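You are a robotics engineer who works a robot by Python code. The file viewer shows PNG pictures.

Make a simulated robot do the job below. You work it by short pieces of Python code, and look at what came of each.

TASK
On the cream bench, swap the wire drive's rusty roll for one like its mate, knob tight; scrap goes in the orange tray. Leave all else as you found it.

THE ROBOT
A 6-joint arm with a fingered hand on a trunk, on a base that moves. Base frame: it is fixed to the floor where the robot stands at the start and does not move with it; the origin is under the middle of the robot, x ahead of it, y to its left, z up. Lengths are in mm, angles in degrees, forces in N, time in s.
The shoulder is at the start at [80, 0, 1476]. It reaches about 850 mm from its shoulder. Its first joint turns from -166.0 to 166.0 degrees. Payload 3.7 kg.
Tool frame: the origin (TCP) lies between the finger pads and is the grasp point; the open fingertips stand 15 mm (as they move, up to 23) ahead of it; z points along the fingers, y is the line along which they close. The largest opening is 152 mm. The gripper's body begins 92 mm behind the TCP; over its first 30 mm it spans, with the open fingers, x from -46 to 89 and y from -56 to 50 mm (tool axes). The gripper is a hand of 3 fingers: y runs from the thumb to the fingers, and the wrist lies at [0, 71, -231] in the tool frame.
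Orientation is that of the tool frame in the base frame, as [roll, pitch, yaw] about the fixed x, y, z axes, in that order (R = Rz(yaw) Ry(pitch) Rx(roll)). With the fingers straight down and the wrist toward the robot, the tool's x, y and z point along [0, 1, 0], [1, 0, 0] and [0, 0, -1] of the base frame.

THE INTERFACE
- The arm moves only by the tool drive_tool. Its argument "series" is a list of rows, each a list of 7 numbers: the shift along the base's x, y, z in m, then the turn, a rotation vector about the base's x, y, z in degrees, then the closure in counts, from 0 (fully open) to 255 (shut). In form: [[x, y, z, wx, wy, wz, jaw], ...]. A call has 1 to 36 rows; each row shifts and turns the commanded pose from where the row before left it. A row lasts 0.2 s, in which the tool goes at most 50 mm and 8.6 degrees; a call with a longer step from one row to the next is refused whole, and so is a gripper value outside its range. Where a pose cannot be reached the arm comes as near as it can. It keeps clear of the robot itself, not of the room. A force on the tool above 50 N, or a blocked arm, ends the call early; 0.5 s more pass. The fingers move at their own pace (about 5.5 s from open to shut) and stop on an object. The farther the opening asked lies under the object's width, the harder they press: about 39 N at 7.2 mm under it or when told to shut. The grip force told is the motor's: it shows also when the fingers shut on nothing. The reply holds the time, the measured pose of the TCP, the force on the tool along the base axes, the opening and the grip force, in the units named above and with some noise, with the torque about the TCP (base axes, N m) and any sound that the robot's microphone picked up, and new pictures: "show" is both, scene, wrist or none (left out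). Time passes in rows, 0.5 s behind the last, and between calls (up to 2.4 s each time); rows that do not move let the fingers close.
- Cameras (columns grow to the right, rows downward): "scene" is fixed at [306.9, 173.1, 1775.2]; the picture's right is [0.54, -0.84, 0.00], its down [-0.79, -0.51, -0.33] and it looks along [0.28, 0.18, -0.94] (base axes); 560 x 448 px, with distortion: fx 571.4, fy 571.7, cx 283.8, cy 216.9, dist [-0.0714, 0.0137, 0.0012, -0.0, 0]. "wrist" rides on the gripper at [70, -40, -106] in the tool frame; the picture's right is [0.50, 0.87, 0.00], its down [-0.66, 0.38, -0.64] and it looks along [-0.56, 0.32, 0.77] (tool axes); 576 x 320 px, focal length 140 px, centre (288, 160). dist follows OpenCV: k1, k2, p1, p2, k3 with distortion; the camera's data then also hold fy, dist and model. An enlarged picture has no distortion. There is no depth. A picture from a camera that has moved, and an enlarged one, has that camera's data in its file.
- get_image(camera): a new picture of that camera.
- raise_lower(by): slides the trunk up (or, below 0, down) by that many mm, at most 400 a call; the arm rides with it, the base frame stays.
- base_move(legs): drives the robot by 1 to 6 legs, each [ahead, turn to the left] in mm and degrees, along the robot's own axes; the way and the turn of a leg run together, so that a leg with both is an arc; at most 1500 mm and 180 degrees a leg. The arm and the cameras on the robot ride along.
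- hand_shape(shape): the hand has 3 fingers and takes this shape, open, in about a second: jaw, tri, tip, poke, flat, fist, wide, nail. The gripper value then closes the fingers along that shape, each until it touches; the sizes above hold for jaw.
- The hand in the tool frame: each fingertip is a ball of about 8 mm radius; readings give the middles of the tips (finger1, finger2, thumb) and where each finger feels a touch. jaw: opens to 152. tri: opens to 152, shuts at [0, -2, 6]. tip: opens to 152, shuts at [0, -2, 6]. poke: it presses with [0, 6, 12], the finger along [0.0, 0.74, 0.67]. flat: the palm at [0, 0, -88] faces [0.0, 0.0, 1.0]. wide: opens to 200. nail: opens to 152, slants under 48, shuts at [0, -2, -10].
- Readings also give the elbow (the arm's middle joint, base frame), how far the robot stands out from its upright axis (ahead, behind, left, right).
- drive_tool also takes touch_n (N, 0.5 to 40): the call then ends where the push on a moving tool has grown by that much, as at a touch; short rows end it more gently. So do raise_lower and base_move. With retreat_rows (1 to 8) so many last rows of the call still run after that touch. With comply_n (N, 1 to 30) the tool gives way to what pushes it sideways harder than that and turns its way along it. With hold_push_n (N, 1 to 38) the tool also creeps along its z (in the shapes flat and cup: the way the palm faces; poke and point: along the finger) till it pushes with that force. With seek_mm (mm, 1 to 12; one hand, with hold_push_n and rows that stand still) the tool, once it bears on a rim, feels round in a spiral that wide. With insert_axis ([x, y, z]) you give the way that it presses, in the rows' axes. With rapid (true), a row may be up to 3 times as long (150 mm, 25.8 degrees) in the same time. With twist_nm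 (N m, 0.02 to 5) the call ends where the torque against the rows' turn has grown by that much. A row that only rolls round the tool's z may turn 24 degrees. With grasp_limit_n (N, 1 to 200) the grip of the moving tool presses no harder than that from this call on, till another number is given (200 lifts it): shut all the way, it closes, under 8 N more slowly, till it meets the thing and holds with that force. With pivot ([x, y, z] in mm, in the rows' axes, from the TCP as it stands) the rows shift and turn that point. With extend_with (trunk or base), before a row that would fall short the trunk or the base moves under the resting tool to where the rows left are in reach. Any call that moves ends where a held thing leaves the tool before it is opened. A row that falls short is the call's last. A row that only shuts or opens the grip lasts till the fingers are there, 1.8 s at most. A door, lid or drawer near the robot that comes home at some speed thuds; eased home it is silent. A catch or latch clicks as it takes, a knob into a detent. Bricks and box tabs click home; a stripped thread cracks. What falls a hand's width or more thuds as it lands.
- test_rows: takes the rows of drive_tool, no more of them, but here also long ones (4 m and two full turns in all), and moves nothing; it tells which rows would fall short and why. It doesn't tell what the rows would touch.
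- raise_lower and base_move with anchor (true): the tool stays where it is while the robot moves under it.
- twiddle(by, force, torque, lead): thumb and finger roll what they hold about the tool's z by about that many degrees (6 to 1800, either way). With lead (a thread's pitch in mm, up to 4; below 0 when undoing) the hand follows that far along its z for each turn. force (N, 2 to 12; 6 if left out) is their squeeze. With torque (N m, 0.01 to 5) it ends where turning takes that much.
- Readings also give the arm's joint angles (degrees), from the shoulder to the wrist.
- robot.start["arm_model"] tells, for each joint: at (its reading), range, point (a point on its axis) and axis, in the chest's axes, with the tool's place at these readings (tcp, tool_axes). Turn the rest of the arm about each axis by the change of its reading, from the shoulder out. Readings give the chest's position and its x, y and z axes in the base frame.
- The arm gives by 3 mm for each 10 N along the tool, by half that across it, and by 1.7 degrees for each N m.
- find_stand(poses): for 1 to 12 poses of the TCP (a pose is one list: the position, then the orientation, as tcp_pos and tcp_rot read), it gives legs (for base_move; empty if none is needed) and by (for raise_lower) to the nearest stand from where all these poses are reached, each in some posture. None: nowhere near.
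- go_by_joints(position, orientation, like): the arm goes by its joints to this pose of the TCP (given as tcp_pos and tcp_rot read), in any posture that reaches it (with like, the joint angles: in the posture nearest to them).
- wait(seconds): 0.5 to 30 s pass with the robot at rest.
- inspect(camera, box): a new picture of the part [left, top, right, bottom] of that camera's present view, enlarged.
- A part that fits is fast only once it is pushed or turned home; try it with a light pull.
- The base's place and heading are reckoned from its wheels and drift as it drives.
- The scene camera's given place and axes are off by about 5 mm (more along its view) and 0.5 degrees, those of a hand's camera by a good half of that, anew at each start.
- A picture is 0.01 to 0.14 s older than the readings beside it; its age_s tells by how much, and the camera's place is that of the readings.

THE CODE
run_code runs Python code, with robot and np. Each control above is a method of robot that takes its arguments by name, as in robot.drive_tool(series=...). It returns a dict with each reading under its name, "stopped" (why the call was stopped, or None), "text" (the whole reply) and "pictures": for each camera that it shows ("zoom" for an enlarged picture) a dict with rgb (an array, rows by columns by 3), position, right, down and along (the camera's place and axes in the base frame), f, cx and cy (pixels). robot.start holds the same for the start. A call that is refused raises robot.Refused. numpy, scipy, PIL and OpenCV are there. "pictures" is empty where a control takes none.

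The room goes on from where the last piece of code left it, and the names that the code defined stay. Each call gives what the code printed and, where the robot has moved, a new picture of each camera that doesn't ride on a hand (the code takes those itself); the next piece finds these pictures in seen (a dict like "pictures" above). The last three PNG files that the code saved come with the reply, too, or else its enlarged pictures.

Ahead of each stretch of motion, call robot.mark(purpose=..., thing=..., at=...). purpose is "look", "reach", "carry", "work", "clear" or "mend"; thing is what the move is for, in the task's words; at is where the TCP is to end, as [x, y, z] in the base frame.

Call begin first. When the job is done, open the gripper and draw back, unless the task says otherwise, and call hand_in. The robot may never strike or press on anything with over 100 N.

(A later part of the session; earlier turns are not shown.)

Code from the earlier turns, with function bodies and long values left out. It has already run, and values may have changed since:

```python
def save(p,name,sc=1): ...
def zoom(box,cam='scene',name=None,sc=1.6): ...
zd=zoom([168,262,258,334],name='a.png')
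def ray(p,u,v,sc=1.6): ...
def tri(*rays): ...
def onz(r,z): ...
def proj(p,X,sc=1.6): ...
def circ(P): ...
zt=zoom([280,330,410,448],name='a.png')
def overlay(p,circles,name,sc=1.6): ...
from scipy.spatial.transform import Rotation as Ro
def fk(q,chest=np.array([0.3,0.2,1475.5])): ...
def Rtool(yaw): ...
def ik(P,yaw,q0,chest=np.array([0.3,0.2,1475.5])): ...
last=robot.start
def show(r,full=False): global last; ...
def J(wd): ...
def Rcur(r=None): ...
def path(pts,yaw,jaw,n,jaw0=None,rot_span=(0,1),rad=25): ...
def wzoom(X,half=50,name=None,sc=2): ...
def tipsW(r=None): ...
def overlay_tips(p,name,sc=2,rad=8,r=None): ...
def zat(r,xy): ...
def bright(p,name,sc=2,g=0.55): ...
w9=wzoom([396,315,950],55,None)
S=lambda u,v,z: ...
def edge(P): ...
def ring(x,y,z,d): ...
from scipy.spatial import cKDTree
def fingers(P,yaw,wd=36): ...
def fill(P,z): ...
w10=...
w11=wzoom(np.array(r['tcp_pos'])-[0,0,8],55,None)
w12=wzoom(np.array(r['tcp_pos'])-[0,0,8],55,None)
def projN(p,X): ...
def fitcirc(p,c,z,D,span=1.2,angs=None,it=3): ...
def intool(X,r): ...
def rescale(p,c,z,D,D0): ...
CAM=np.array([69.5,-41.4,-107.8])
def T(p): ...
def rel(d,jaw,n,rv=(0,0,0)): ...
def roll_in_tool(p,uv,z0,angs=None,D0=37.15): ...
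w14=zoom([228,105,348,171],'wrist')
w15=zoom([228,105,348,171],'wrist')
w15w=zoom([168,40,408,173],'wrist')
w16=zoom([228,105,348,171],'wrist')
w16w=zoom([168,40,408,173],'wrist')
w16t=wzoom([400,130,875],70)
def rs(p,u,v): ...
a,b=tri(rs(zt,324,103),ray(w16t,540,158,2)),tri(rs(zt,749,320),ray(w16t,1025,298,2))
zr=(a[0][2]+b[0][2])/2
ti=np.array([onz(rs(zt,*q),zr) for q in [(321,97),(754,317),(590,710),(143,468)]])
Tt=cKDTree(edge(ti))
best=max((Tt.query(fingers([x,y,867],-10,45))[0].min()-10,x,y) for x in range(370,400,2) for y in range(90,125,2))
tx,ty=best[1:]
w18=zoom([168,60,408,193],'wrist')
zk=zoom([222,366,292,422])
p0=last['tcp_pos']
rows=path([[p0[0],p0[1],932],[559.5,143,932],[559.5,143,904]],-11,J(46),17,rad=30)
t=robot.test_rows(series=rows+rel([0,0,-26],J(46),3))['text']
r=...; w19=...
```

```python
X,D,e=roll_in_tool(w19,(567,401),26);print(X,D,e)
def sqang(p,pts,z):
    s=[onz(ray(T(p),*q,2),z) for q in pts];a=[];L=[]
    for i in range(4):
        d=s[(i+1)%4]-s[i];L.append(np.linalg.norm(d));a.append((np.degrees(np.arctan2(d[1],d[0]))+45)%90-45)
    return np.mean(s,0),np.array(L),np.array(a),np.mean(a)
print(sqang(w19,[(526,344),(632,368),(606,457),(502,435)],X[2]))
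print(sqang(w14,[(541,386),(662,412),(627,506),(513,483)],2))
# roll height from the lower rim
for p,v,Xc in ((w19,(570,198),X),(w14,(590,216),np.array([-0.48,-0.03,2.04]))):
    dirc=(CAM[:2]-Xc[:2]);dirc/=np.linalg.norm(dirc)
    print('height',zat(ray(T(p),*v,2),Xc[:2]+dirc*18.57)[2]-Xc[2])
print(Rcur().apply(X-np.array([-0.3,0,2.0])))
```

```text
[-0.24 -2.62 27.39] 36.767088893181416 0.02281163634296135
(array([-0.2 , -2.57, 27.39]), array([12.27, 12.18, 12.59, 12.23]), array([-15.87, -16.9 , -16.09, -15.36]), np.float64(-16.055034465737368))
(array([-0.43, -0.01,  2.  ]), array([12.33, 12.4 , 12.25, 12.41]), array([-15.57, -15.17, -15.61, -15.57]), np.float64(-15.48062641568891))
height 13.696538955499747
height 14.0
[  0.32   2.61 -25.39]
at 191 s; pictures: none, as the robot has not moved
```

```python
rows=rel([0,0,-25.6],J(46),8)
for k,f_ in enumerate((0.25,0.4,0.25,0.1)): rows[k][0]=0.0003*f_;rows[k][1]=0.0026*f_;rows[k][4]=-0.3*f_
r=show(robot.drive_tool(series=rows,touch_n=4))
w20=zoom([228,105,348,171],'wrist');bright(w20,'a.png')
X,D,e=roll_in_tool(w20,(588,446),2);print(X,D,e)
if not r['stopped'] and np.linalg.norm(X[:2])<1.3 and e<0.08 and X[2]<3.3:
    r=show(robot.drive_tool(series=[[0,0,0,0,0,0,255]]*3,grasp_limit_n=14))
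    w21=zoom([228,105,348,171],'wrist');bright(w21,'b.png')
```

```text
clock: 192.7
tcp_pos: [559.1, 144.1, 879.5]
tcp_rot: [179.9, -0.5, -10.6]
wrist_force: [0.4, 0.3, 0.1]
ft_torque: [0.01, 0.02, 0.02]
width: 46.8
grip_force: 0.1
shape: tip
fingertips: [[27.4, 16.0, 6.3], [-26.5, 15.8, 6.0], [0.1, -31.6, 5.8]]
joint angles: [-9.4, 36.9, 0.0, 34.9, 42.4, -63.1, 92.9]
joints allow a turn about the tool's z of: [50.0, -10.0]
chest position: [0.5, 0.1, 1475.5]
[0.64 0.39 2.13] 37.10481218528986 0.02005633010634078
clock: 194.8
tcp_pos: [559.0, 143.9, 879.4]
tcp_rot: [179.8, -0.4, -10.7]
wrist_force: [-1.1, -0.8, 0.5]
mean force: [0.02, 0.1, 0.03]
ft_torque: [0.0, 0.0, -0.02]
width: 34.1
grip_force: 11.7
shape: tip
fingertips: [[22.2, 13.1, 5.6], [-17.7, 9.6, 5.1], [0.2, -24.2, 5.8]]
touch: [[19.0, 9.1, 5.4], [-12.1, 8.3, 4.8], [0.3, -18.8, 5.7]]
joint angles: [-9.4, 36.9, 0.0, 34.9, 42.4, -63.1, 92.9]
joints allow a turn about the tool's z of: [50.0, -10.0]
chest position: [0.4, 0.1, 1475.5]
at 195 s; pictures: scene, a.png, b.png
```

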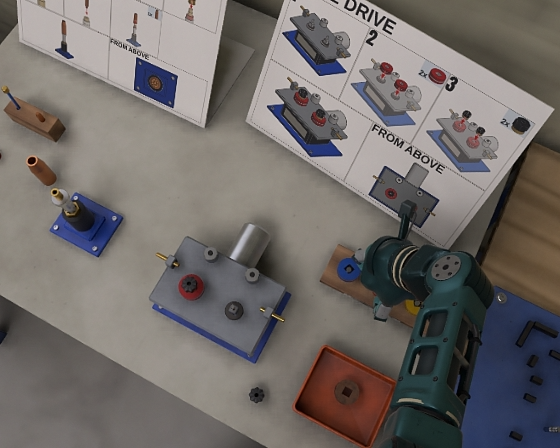

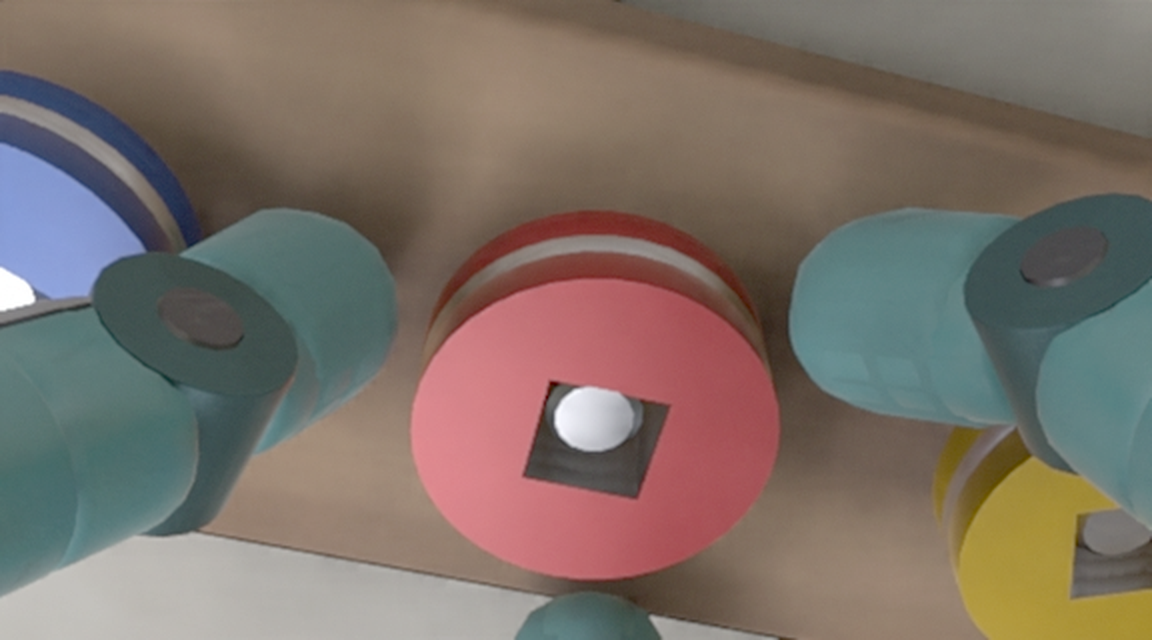

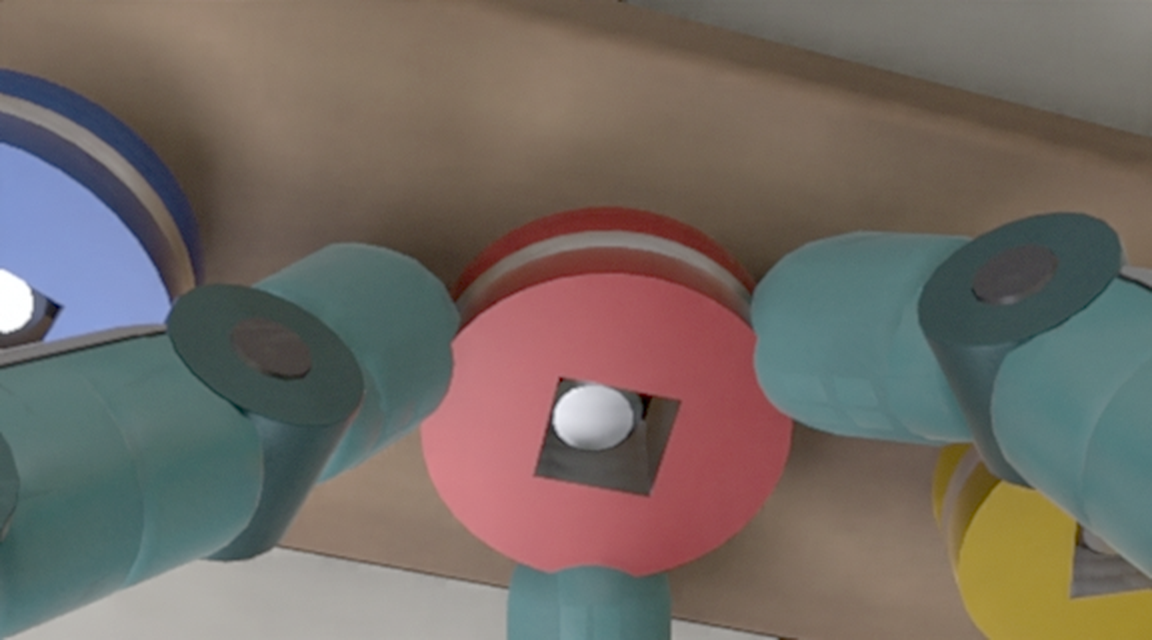

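```python
robot.mark(purpose='carry',thing="the red roll, onto the wire drive's shaft",at=[392,315,940])
p0=last['tcp_pos']
rows=path([[p0[0],p0[1],990],[400,306,988],[391.3,315.2,977]],-10.2,255,22,rad=55)
t=robot.test_rows(series=rows)['text'];print(t)
if t.startswith('every'):
    r=show(robot.drive_tool(series=rows,grasp_limit_n=14))
    r22=r;w22=zoom([228,105,348,171],'wrist');bright(w22,'a.png')
    w22w=zoom([168,40,408,173],'wrist');bright(w22w,'b.png')
```

```text
every row is in reach
fingertips at the last pose, as now bent (base frame): [[412.0, 299.0, 971.0], [373.0, 310.0, 971.0], [397.0, 340.0, 971.0]]
clock: 199.7
tcp_pos: [392.6, 316.1, 976.0]
tcp_rot: [-179.7, 0.4, -10.2]
wrist_force: [-0.5, 0.1, -1.4]
ft_torque: [0.02, -0.01, 0.01]
width: 33.5
grip_force: 14.4
shape: tip
fingertips: [[22.2, 13.1, 5.6], [-17.7, 9.6, 5.1], [0.2, -24.2, 5.8]]
touch: [[19.1, 9.9, 5.1], [-12.2, 7.4, 4.9], [2.4, -19.3, 6.1]]
joint angles: [-39.1, 16.1, 0.0, 92.2, 25.9, -77.1, 140.8]
joints allow a turn about the tool's z of: [20.0, -70.0]
chest position: [0.4, 0.2, 1475.5]
at 200 s; pictures: scene, a.png, b.png
```

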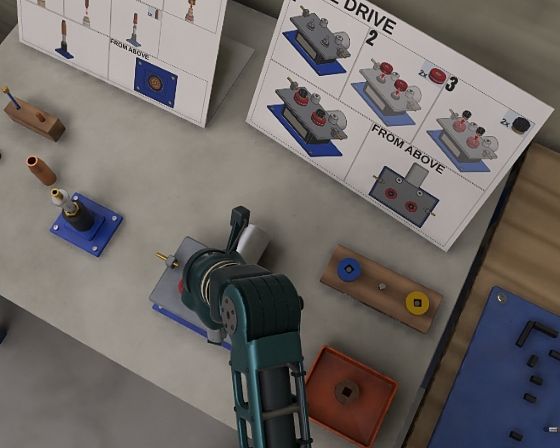

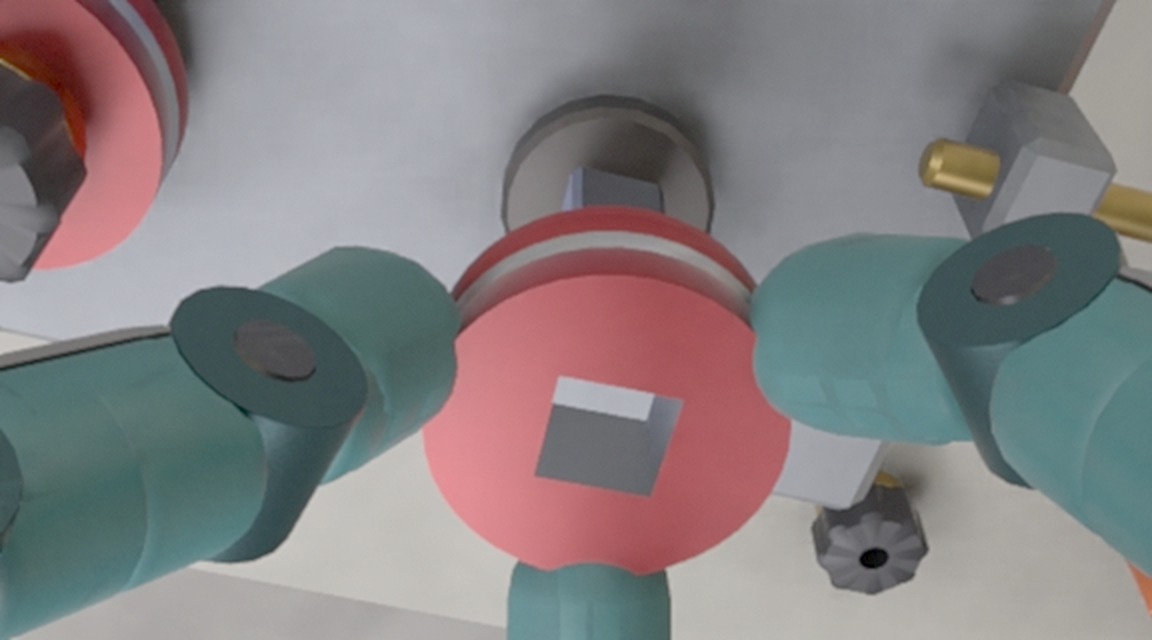

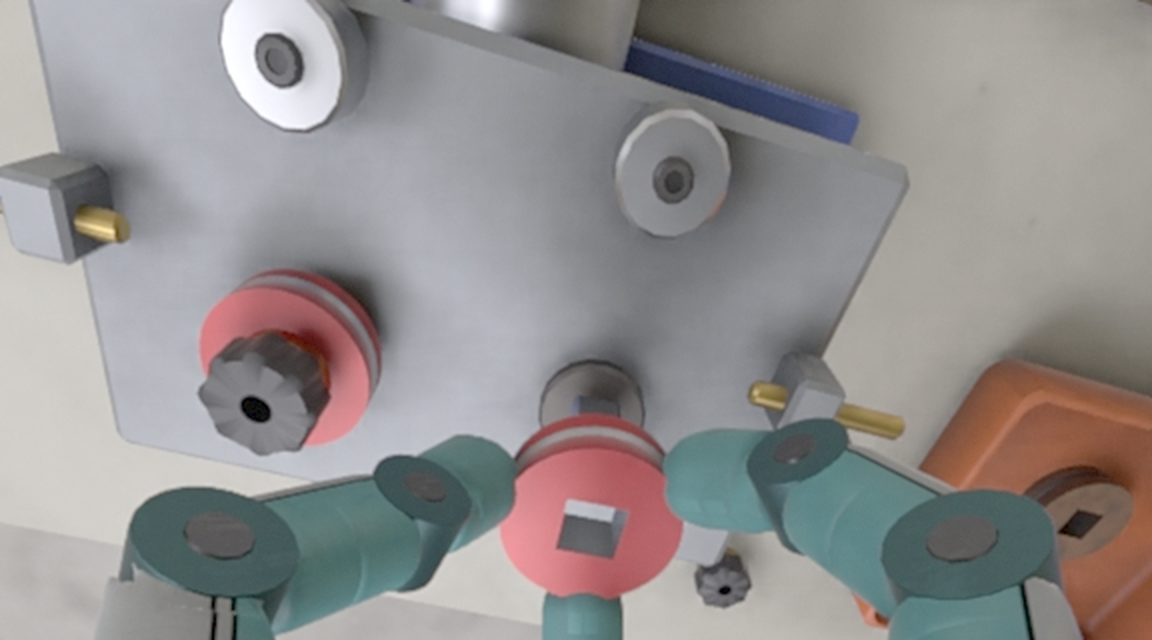

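```python
# landmark map from the scene camera (x,y), heights from the hand views; then the hand's pose from each hand view
zi=zoom([190,235,280,307]);bright(zi,'a.png',1.6)
c22,L,a,am22=sqang(w22,[(560,376),(683,399),(651,496),(534,475)],2.0);print(c22,L,a,am22)
angs=np.r_[np.arange(-70,10,2),np.arange(60,125,2),np.arange(175,240,2)]
print(roll_in_tool(w22,(607,437),2.0,angs),roll_in_tool(w16,(590,448),2.0,angs),roll_in_tool(w15,(590,448),2.0,angs))
for p,z,pts in ((w15w,0,[(685,230),(163,71)]),(w16w,36,[(662,175),(263,50)]),(w22w,35.5,[(673,179),(277,60)])):
    A,B=[onz(ray(T(p),*q,2),z) for q in pts];d=B-A;print(A,B,np.linalg.norm(d),np.degrees(np.arctan2(d[1],d[0])))
for p in (w16,w22):
    print('boss',fitcirc(T(p),onz(ray(T(p),587 if p is w16 else 607,203 if p is w16 else 207,2),53),53,27.5,span=1.5,angs=np.arange(-125,65,2)))
print('stud',zat(ray(T(w14),586,518,2),[-0.48,-0.03]))
```

```text
[1.74 1.2  2.  ] [12.38 12.5  12.45 12.45] [-17.49 -17.49 -17.25 -17.16] -17.349039293879784
(array([1.51, 1.26, 2.28]), np.float64(37.054570534681076), 0.020301358182157614) (array([ 0.17, -0.03,  0.92]), np.float64(37.518726745077934), 0.04146694914980387) (array([0.16, 0.02, 0.99]), np.float64(37.4939640736529), 0.0375989704647921)
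[ 56.23 -15.56   0.  ] [ 37.85 -84.45   0.  ] 71.3080761044639 -104.9422636509104
[ 57.24 -16.12  36.  ] [ 38.71 -84.7   36.  ] 71.04104294691314 -105.11624677554917
[ 57.77 -14.07  35.5 ] [ 38.65 -82.18  35.5 ] 70.7441842678562 -105.67940643841331
boss (array([ 2.44, -1.25]), np.float64(27.282301170452637), 0.060411526943656924)
boss (array([1.62, 2.26]), np.float64(27.787673361269043), 0.055157370364269376)
stud [-0.47 -0.01 -9.09]
at 200 s; pictures: a.png
```

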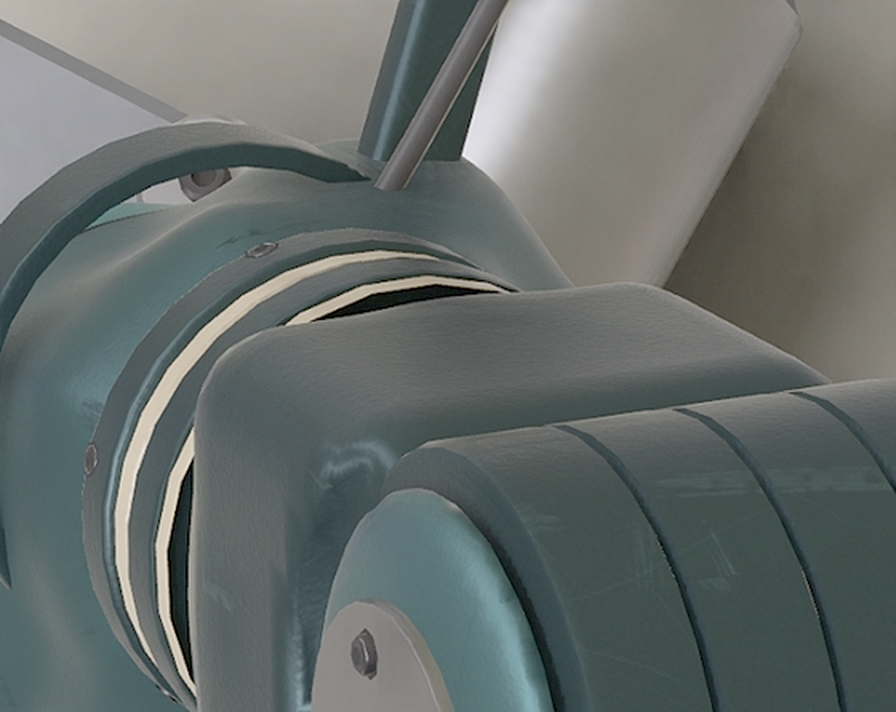

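```python
rows=rel([-0.45,-0.85,-19.5],255,7,rv=(-0.2,-0.4,-1.3))
r=show(robot.drive_tool(series=rows,touch_n=3))
r23=r;w23=zoom([228,105,348,171],'wrist');bright(w23,'a.png')
w23w=zoom([168,40,408,173],'wrist');bright(w23w,'b.png')
```

```text
clock: 201.6
tcp_pos: [392.2, 314.7, 956.9]
tcp_rot: [-179.9, -0.2, -11.7]
wrist_force: [-0.7, -0.1, -0.9]
ft_torque: [0.0, -0.02, 0.0]
width: 33.5
grip_force: 13.9
shape: tip
fingertips: [[22.2, 13.1, 5.6], [-17.7, 9.6, 5.1], [0.2, -24.2, 5.8]]
touch: [[19.6, 10.0, 5.0], [-12.6, 7.7, 5.0], [1.0, -18.6, 6.7]]
joint angles: [-39.6, 15.1, 0.0, 89.2, 24.8, -72.5, 140.5]
joints allow a turn about the tool's z of: [20.0, -80.0]
chest position: [0.4, 0.2, 1475.5]
at 202 s; pictures: scene, a.png, b.png
```

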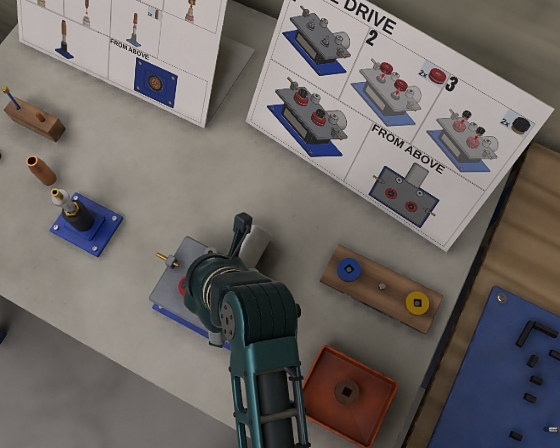

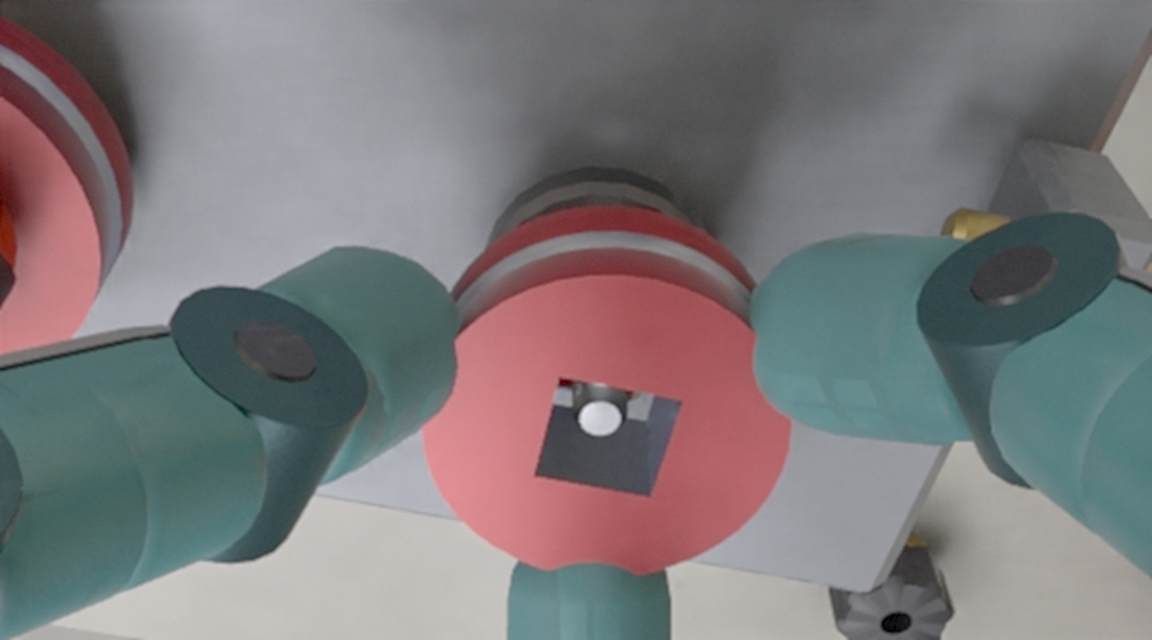

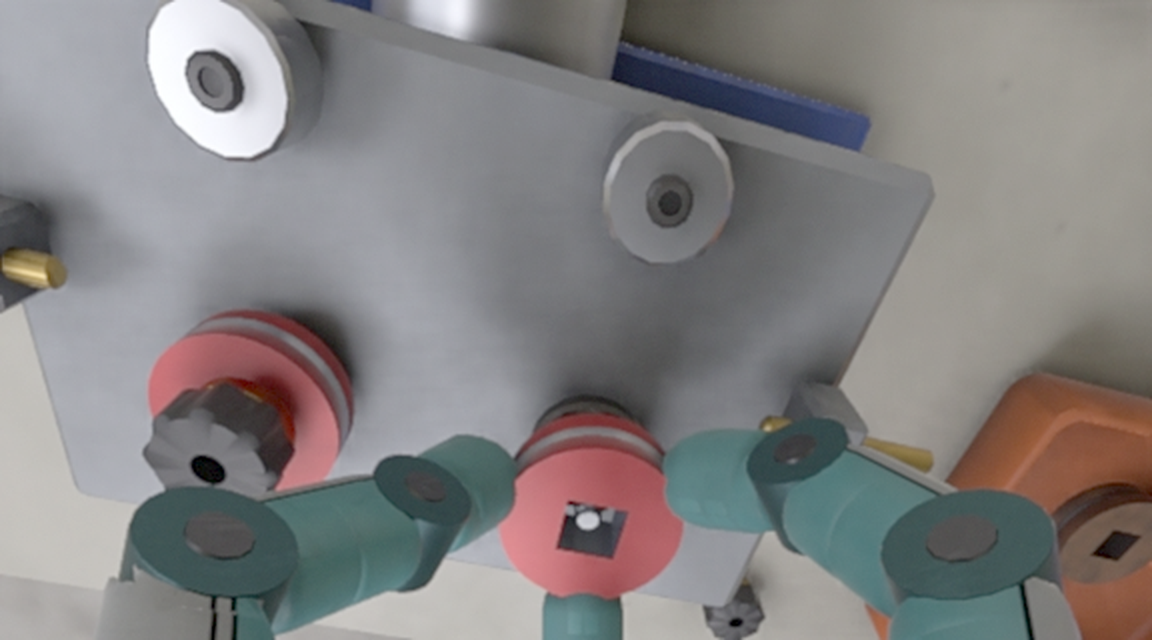

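```python
def shaft_from_idlers(p,pts):
    from scipy.optimize import brentq
    f=lambda z:np.linalg.norm(np.subtract(*[onz(ray(T(p),*q,2),z) for q in pts]))-71.31
    z=brentq(f,-30,90);A,B=[onz(ray(T(p),*q,2),z) for q in pts];d=B-A;da=np.degrees(np.arctan2(d[1],d[0]))+104.94
    return A-Ro.from_euler('z',da,degrees=True).apply([56.71,-15.53,0]),da
s,da=shaft_from_idlers(w23w,[(669.5,202),(211,79)]);print(s,da,-15.48+da)
for dz in (15.5,16,16.5,17): print(dz,onz(ray(T(w23),600,418,2),-9.09+dz),onz(ray(T(w23w),669.5,202,2),dz)-Ro.from_euler('z',da,degrees=True).apply([56.71,-15.53,0]))
```

```text
[ 0.23  1.1  16.14] -1.9471975479134755 -17.427197547913476
15.5 [0.85 0.98 6.41] [ 0.29  0.97 15.5 ]
16 [0.55 1.16 6.91] [ 0.24  1.07 16.  ]
16.5 [0.25 1.35 7.41] [ 0.19  1.17 16.5 ]
17 [-0.05  1.53  7.91] [ 0.14  1.27 17.  ]
at 202 s; pictures: none, as the robot has not moved
```

```python
robot.mark(purpose='work',thing="the red roll, home on the shaft",at=[391,315,940.5])
rows=[[-0.0008,0.0002,-0.0005,0,0,0,255],[-0.0004,0.0001,-0.001,0,0,0,255]]+[[0,0,-0.0012,0,0,0,255]]*4+[[0,0,-0.002,0,0,0,255]]*4+[[0,0,-0.001,0,0,0,255]]*6
r=show(robot.drive_tool(series=rows,touch_n=6))
r24=r;w24=zoom([228,105,348,171],'wrist');bright(w24,'a.png')
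w24w=zoom([168,40,408,173],'wrist');bright(w24w,'b.png')
```

```text
clock: 205.6
tcp_pos: [389.8, 315.8, 940.2]
tcp_rot: [-179.8, -0.3, -11.8]
wrist_force: [-0.4, -0.8, -0.3]
ft_torque: [0.03, -0.02, -0.01]
width: 34.0
grip_force: 14.1
shape: tip
fingertips: [[22.2, 13.1, 5.6], [-16.8, 10.1, 5.4], [0.2, -24.2, 5.8]]
touch: [[18.7, 10.2, 4.9], [-11.8, 7.8, 4.3], [0.9, -18.8, 5.7]]
joint angles: [-39.8, 14.8, 0.0, 86.2, 25.3, -69.3, 139.2]
joints allow a turn about the tool's z of: [20.0, -100.0]
chest position: [0.1, -0.2, 1475.5]
stopped in row 16: the force on the tool changed by as much as was asked; the commanded pose now lies on the row's line, as far along as the tool got
at 206 s; pictures: scene, a.png, b.png
```

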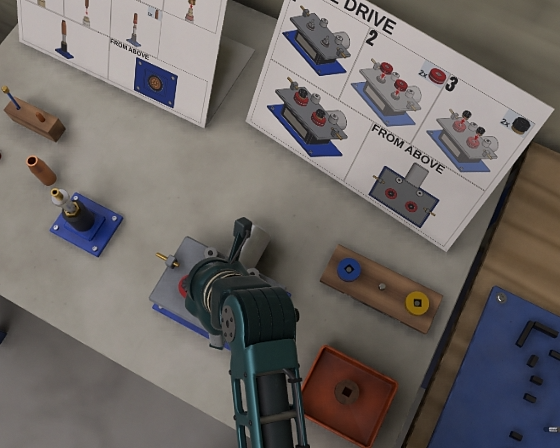

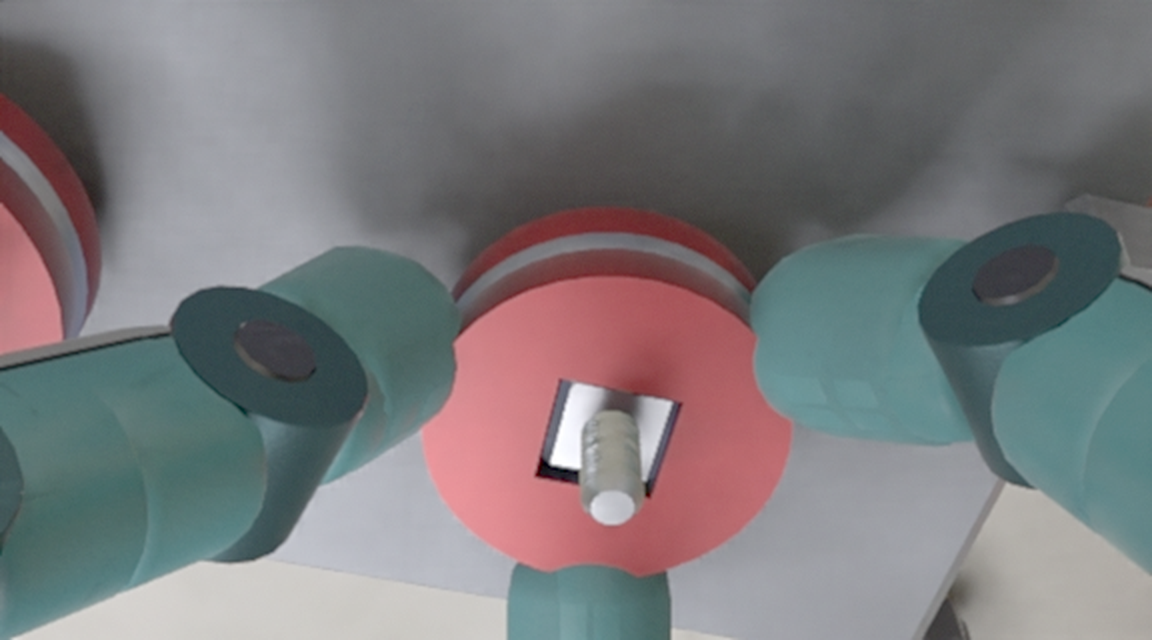

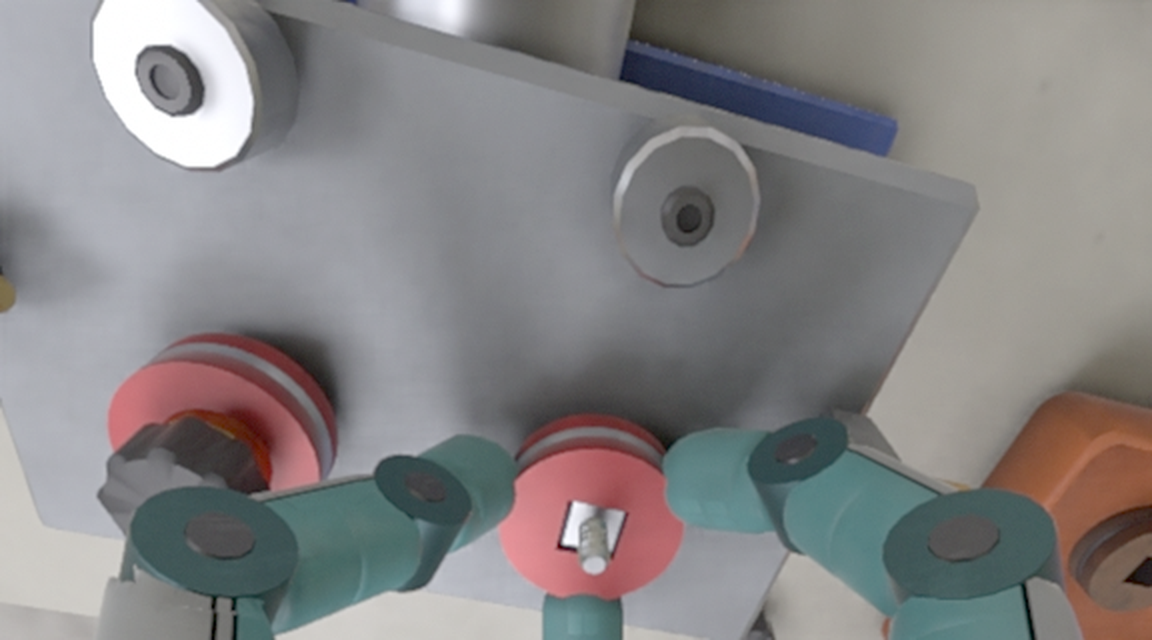

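```python
robot.mark(purpose='clear',thing='the red roll',at=[390,315.5,975])
r=show(robot.drive_tool(series=[[0,0,0,0,0,0,J(46)]]))
r25=r;w25=zoom([228,105,348,171],'wrist');bright(w25,'a.png')
X,D,e=roll_in_tool(w25,(607,438),2);print(X,D,e)
robot.mark(purpose='reach',thing='the knob',at=[313.3,223.6,868.5])
p0=last['tcp_pos']
rows=path([[p0[0]+1,p0[1]-1,990],[313.3,223.6,985],[313.3,223.6,895]],15,J(38),21,rot_span=(0.15,0.7),rad=30)
for k in range(7): rows[k][6]=J(46)
t=robot.test_rows(series=rows)['text'];print(t)
if t.startswith('every'):
    r=show(robot.drive_tool(series=rows))
    r26=r;w26=zoom([228,105,348,171],'wrist');bright(w26,'b.png')
    zs3=zoom([200,280,270,336]);bright(zs3,'c.png',1.6)
```

```text
clock: 206.9
tcp_pos: [389.8, 315.9, 939.7]
tcp_rot: [-179.9, -0.2, -11.7]
wrist_force: [-0.1, 0.1, 0.0]
mean force: [-0.09, -0.22, 0.76]
ft_torque: [0.0, 0.02, 0.01]
width: 47.2
grip_force: 0.1
shape: tip
fingertips: [[28.8, 16.1, 6.4], [-25.7, 15.3, 6.4], [0.1, -30.8, 6.4]]
joint angles: [-39.8, 14.8, 0.0, 86.1, 25.2, -69.3, 139.2]
joints allow a turn about the tool's z of: [20.0, -100.0]
chest position: [0.3, 0.1, 1475.5]
[1.65 1.32 1.4 ] 37.35488581044504 0.02135045877605357
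every row is in reach
fingertips at the last pose, as now bent (base frame): [[345.0, 215.0, 889.0], [293.0, 202.0, 889.0], [306.0, 253.0, 889.0]]
clock: 211.5
tcp_pos: [314.0, 222.4, 895.0]
tcp_rot: [-179.8, 0.2, 14.8]
wrist_force: [0.8, 0.4, 0.3]
ft_torque: [0.0, 0.02, -0.02]
width: 37.8
grip_force: 0.2
shape: tip
fingertips: [[24.4, 14.0, 5.9], [-22.2, 13.5, 5.9], [0.6, -26.8, 6.4]]
joint angles: [-31.4, -0.5, 0.0, 96.1, 38.5, -83.8, 106.5]
joints allow a turn about the tool's z of: [50.0, -50.0]
chest position: [0.4, 0.1, 1475.5]
at 212 s; pictures: scene, a.png, b.png, c.png
```

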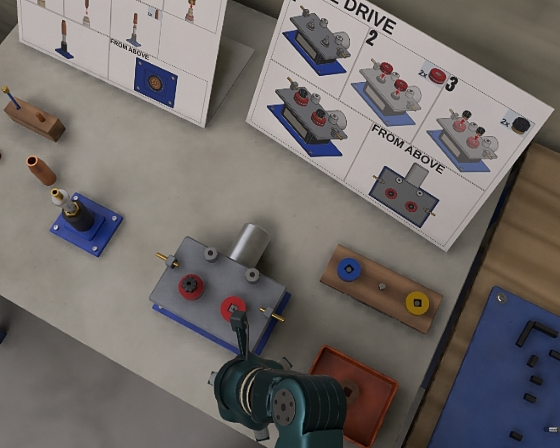

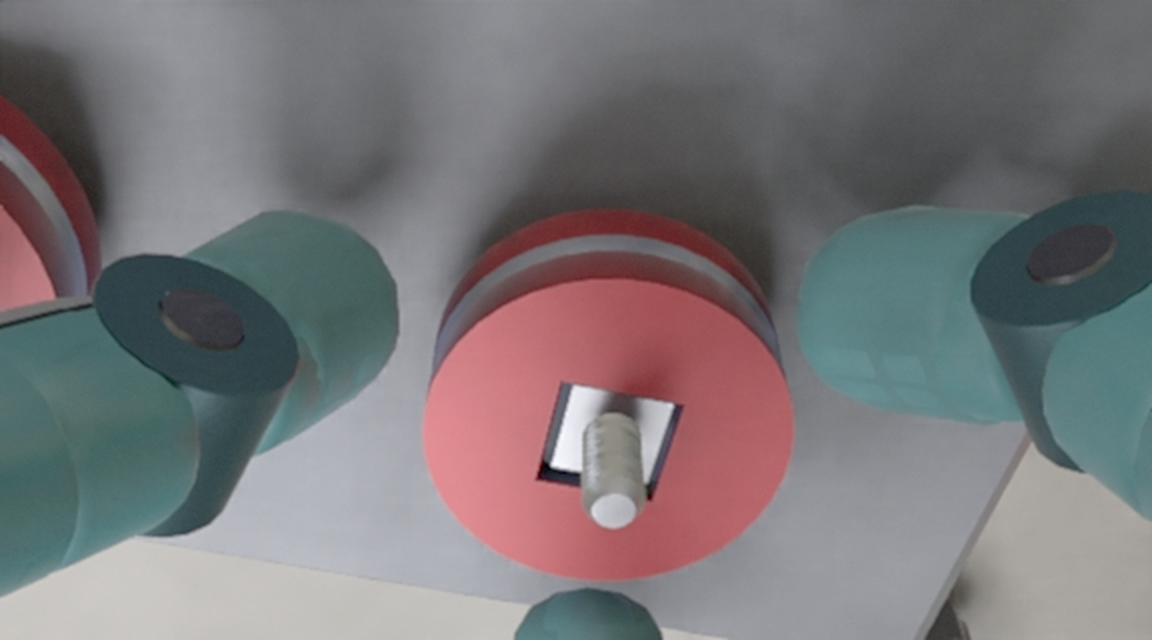

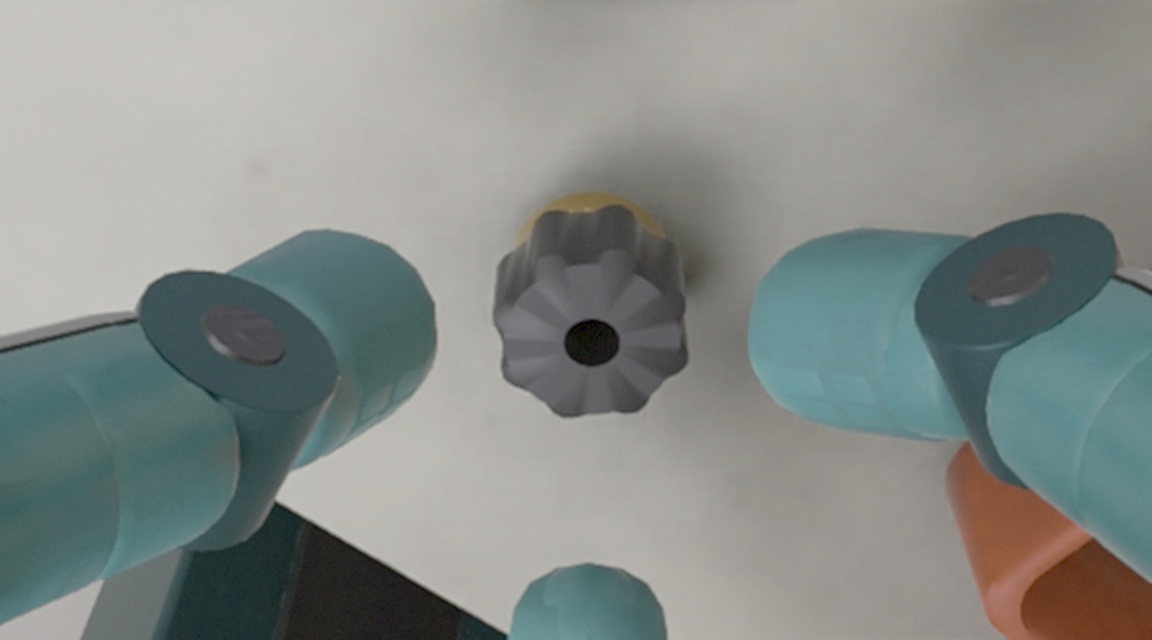

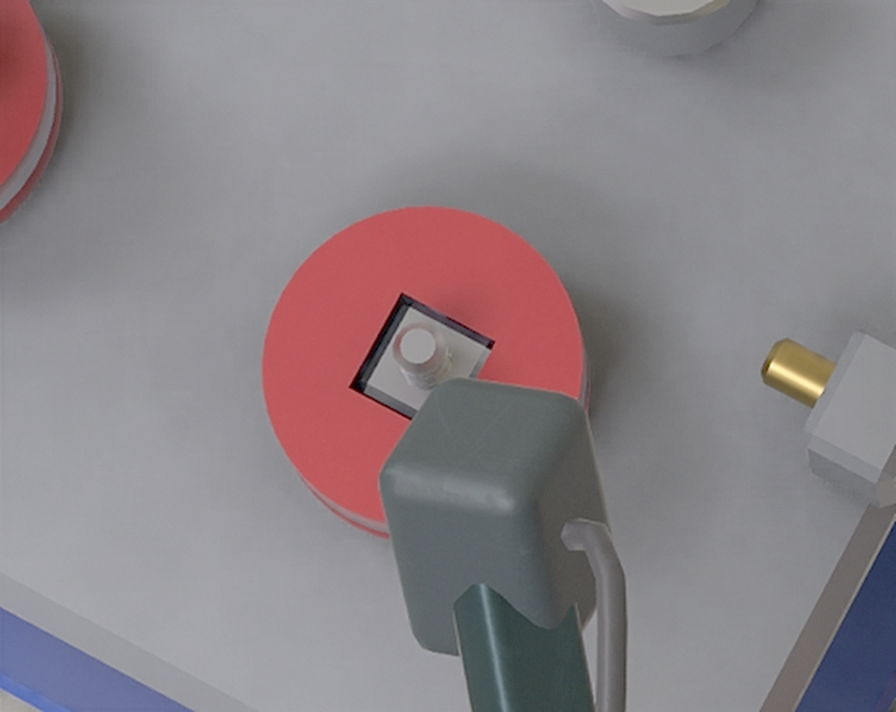

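```python
for p,uv in ((w9,(577,427)),(w10,(596,400)),(w11,(576,392)),(w12,(586,398))):
    c0=onz(ray(T(p),*uv,2),-3);print(c0,fitcirc(T(p),c0,-3,6.4,span=0.6))
Xk=onz(ray(T(w26),592,342,2),25);print(Xk,fitcirc(T(w26),Xk,25,6.4,span=0.6))
print('scene hole',fitcirc(zd,onz(ray(zd,638,437),956.5),956.5,6.6,span=0.6),fitcirc(zk,onz(ray(zk,441,366),869.5),869.5,6.6,span=0.5))
d=Rcur().apply(Xk-np.array([0.8,0,-1.8]));print(d)
rows=rel([d[0],d[1],-26.6],J(34),8)
if np.linalg.norm(d[:2])<3:
    r=show(robot.drive_tool(series=rows,touch_n=4))
    r27=r;w27=zoom([228,105,348,171],'wrist');bright(w27,'a.png')
```

```text
[-1.19  1.61 -3.  ] (array([-1.33,  1.62]), np.float64(6.544892474063603), 0.016954867707392518)
[-1.72  1.72 -3.  ] (array([-1.81,  1.74]), np.float64(6.473513777402831), 0.016670086086121527)
[-1.5   1.68 -3.  ] (array([-1.64,  1.7 ]), np.float64(6.511959699989208), 0.008337451854434574)
[-1.5   1.63 -3.  ] (array([-1.57,  1.62]), np.float64(6.536496177448407), 0.0006295429435496658)
[-1.6   1.63 25.  ] (array([-1.71,  1.62]), np.float64(6.433523682853536), 0.015712461914233478)
scene hole (array([392.84, 316.68]), np.float64(6.6947528177380216), 0.018657605712224523) (array([309.45, 224.35]), np.float64(6.731647417797437), 0.01580184016178343)
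[ -2.02  -2.12 -26.8 ]
clock: 213.4
tcp_pos: [311.2, 221.3, 868.7]
tcp_rot: [-179.8, 0.3, 14.8]
wrist_force: [0.1, -0.1, -0.3]
ft_torque: [-0.01, 0.02, 0.0]
width: 32.5
grip_force: 0.0
shape: tip
fingertips: [[22.5, 12.3, 6.3], [-22.3, 12.5, 6.3], [-0.7, -25.4, 6.5]]
joint angles: [-31.3, -0.6, 0.0, 90.3, 39.1, -79.4, 102.7]
joints allow a turn about the tool's z of: [50.0, -60.0]
chest position: [0.4, 0.1, 1475.5]
at 213 s; pictures: scene, a.png
```

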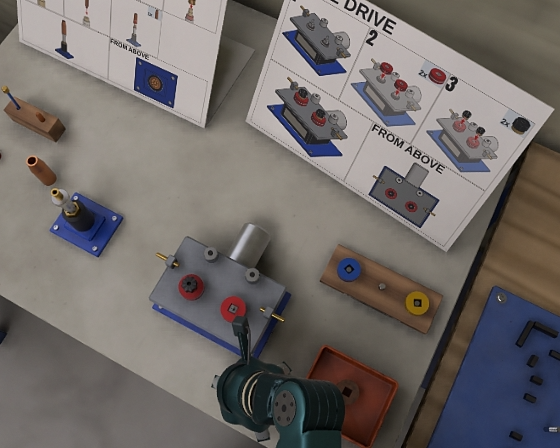

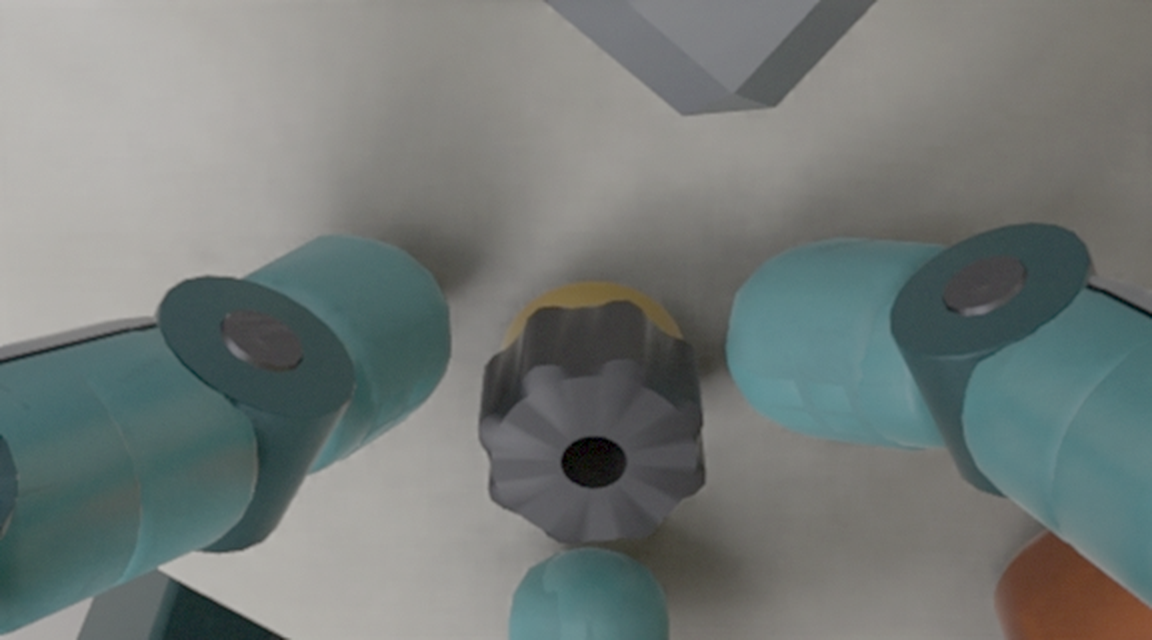

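```python
r=show(robot.drive_tool(series=[[0,0,0,0,0,0,255]]*3,grasp_limit_n=8))
r28=r;w28=zoom([228,105,348,171],'wrist');bright(w28,'a.png')
print(circ(r['fingertips']))
```

```text
clock: 215.0
tcp_pos: [311.1, 221.2, 868.7]
tcp_rot: [-179.8, 0.2, 14.8]
wrist_force: [-0.6, 0.8, 0.5]
mean force: [-0.19, -0.14, 0.24]
ft_torque: [0.02, 0.01, -0.01]
width: 18.0
grip_force: 5.6
shape: tip
fingertips: [[16.6, 9.3, 6.5], [-14.7, 8.1, 6.3], [-0.5, -18.3, 6.0]]
touch: [[10.6, 4.6, 5.4], [-9.6, 4.2, 6.6], [-0.1, -11.7, 5.6]]
joint angles: [-31.3, -0.6, 0.0, 90.4, 39.1, -79.4, 102.7]
joints allow a turn about the tool's z of: [50.0, -60.0]
chest position: [0.2, -0.0, 1475.5]
(array([ 1.3, -0.3]), np.float64(36.1))
at 215 s; pictures: scene, a.png
```

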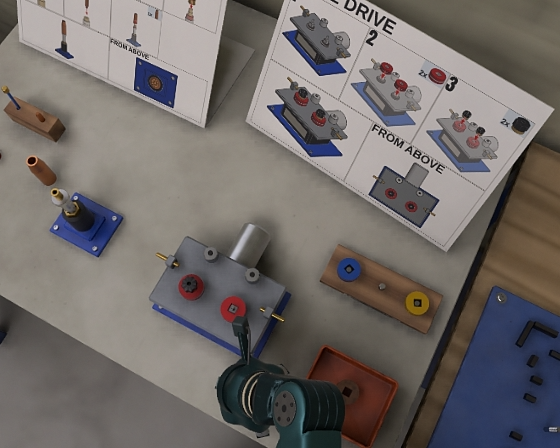

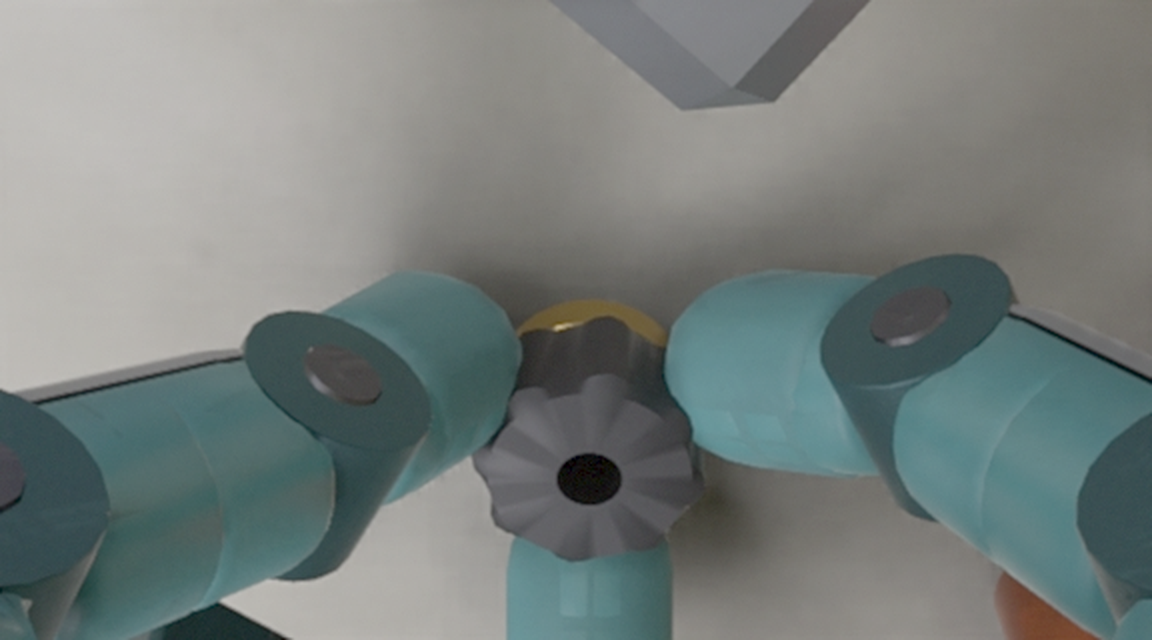

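```python
robot.mark(purpose='carry',thing='the knob, onto the stud',at=[395.2,314.5,959])
p0=last['tcp_pos']
rows=path([[p0[0],p0[1],995],[395.2,314.5,988]],55,255,20,rot_span=(0.35,0.98),rad=50)
t=robot.test_rows(series=rows)['text'];print(t)
if t.startswith('every'):
    r=show(robot.drive_tool(series=rows))
    r29=r;w29=zoom([228,105,348,171],'wrist');bright(w29,'a.png')
    w29w=zoom([168,40,408,173],'wrist');bright(w29w,'b.png')
```

```text
every row is in reach
fingertips at the last pose, as now bent (base frame): [[413.0, 323.0, 981.0], [394.0, 298.0, 981.0], [381.0, 325.0, 981.0]]
clock: 219.5
tcp_pos: [397.2, 314.6, 986.9]
tcp_rot: [179.9, -0.3, 55.1]
wrist_force: [0.2, -0.5, 0.4]
ft_torque: [0.02, -0.01, -0.01]
width: 18.1
grip_force: 6.3
shape: tip
fingertips: [[16.6, 9.3, 6.5], [-14.7, 8.1, 6.3], [0.0, -17.5, 5.6]]
touch: [[12.0, 5.6, 6.0], [-9.9, 4.1, 6.3], [-0.1, -12.1, 5.8]]
joint angles: [-36.3, 29.6, 0.0, 72.6, 40.6, -111.0, 83.1]
joints allow a turn about the tool's z of: [90.0, 0.0]
chest position: [0.4, 0.2, 1475.5]
at 219 s; pictures: scene, a.png, b.png
```

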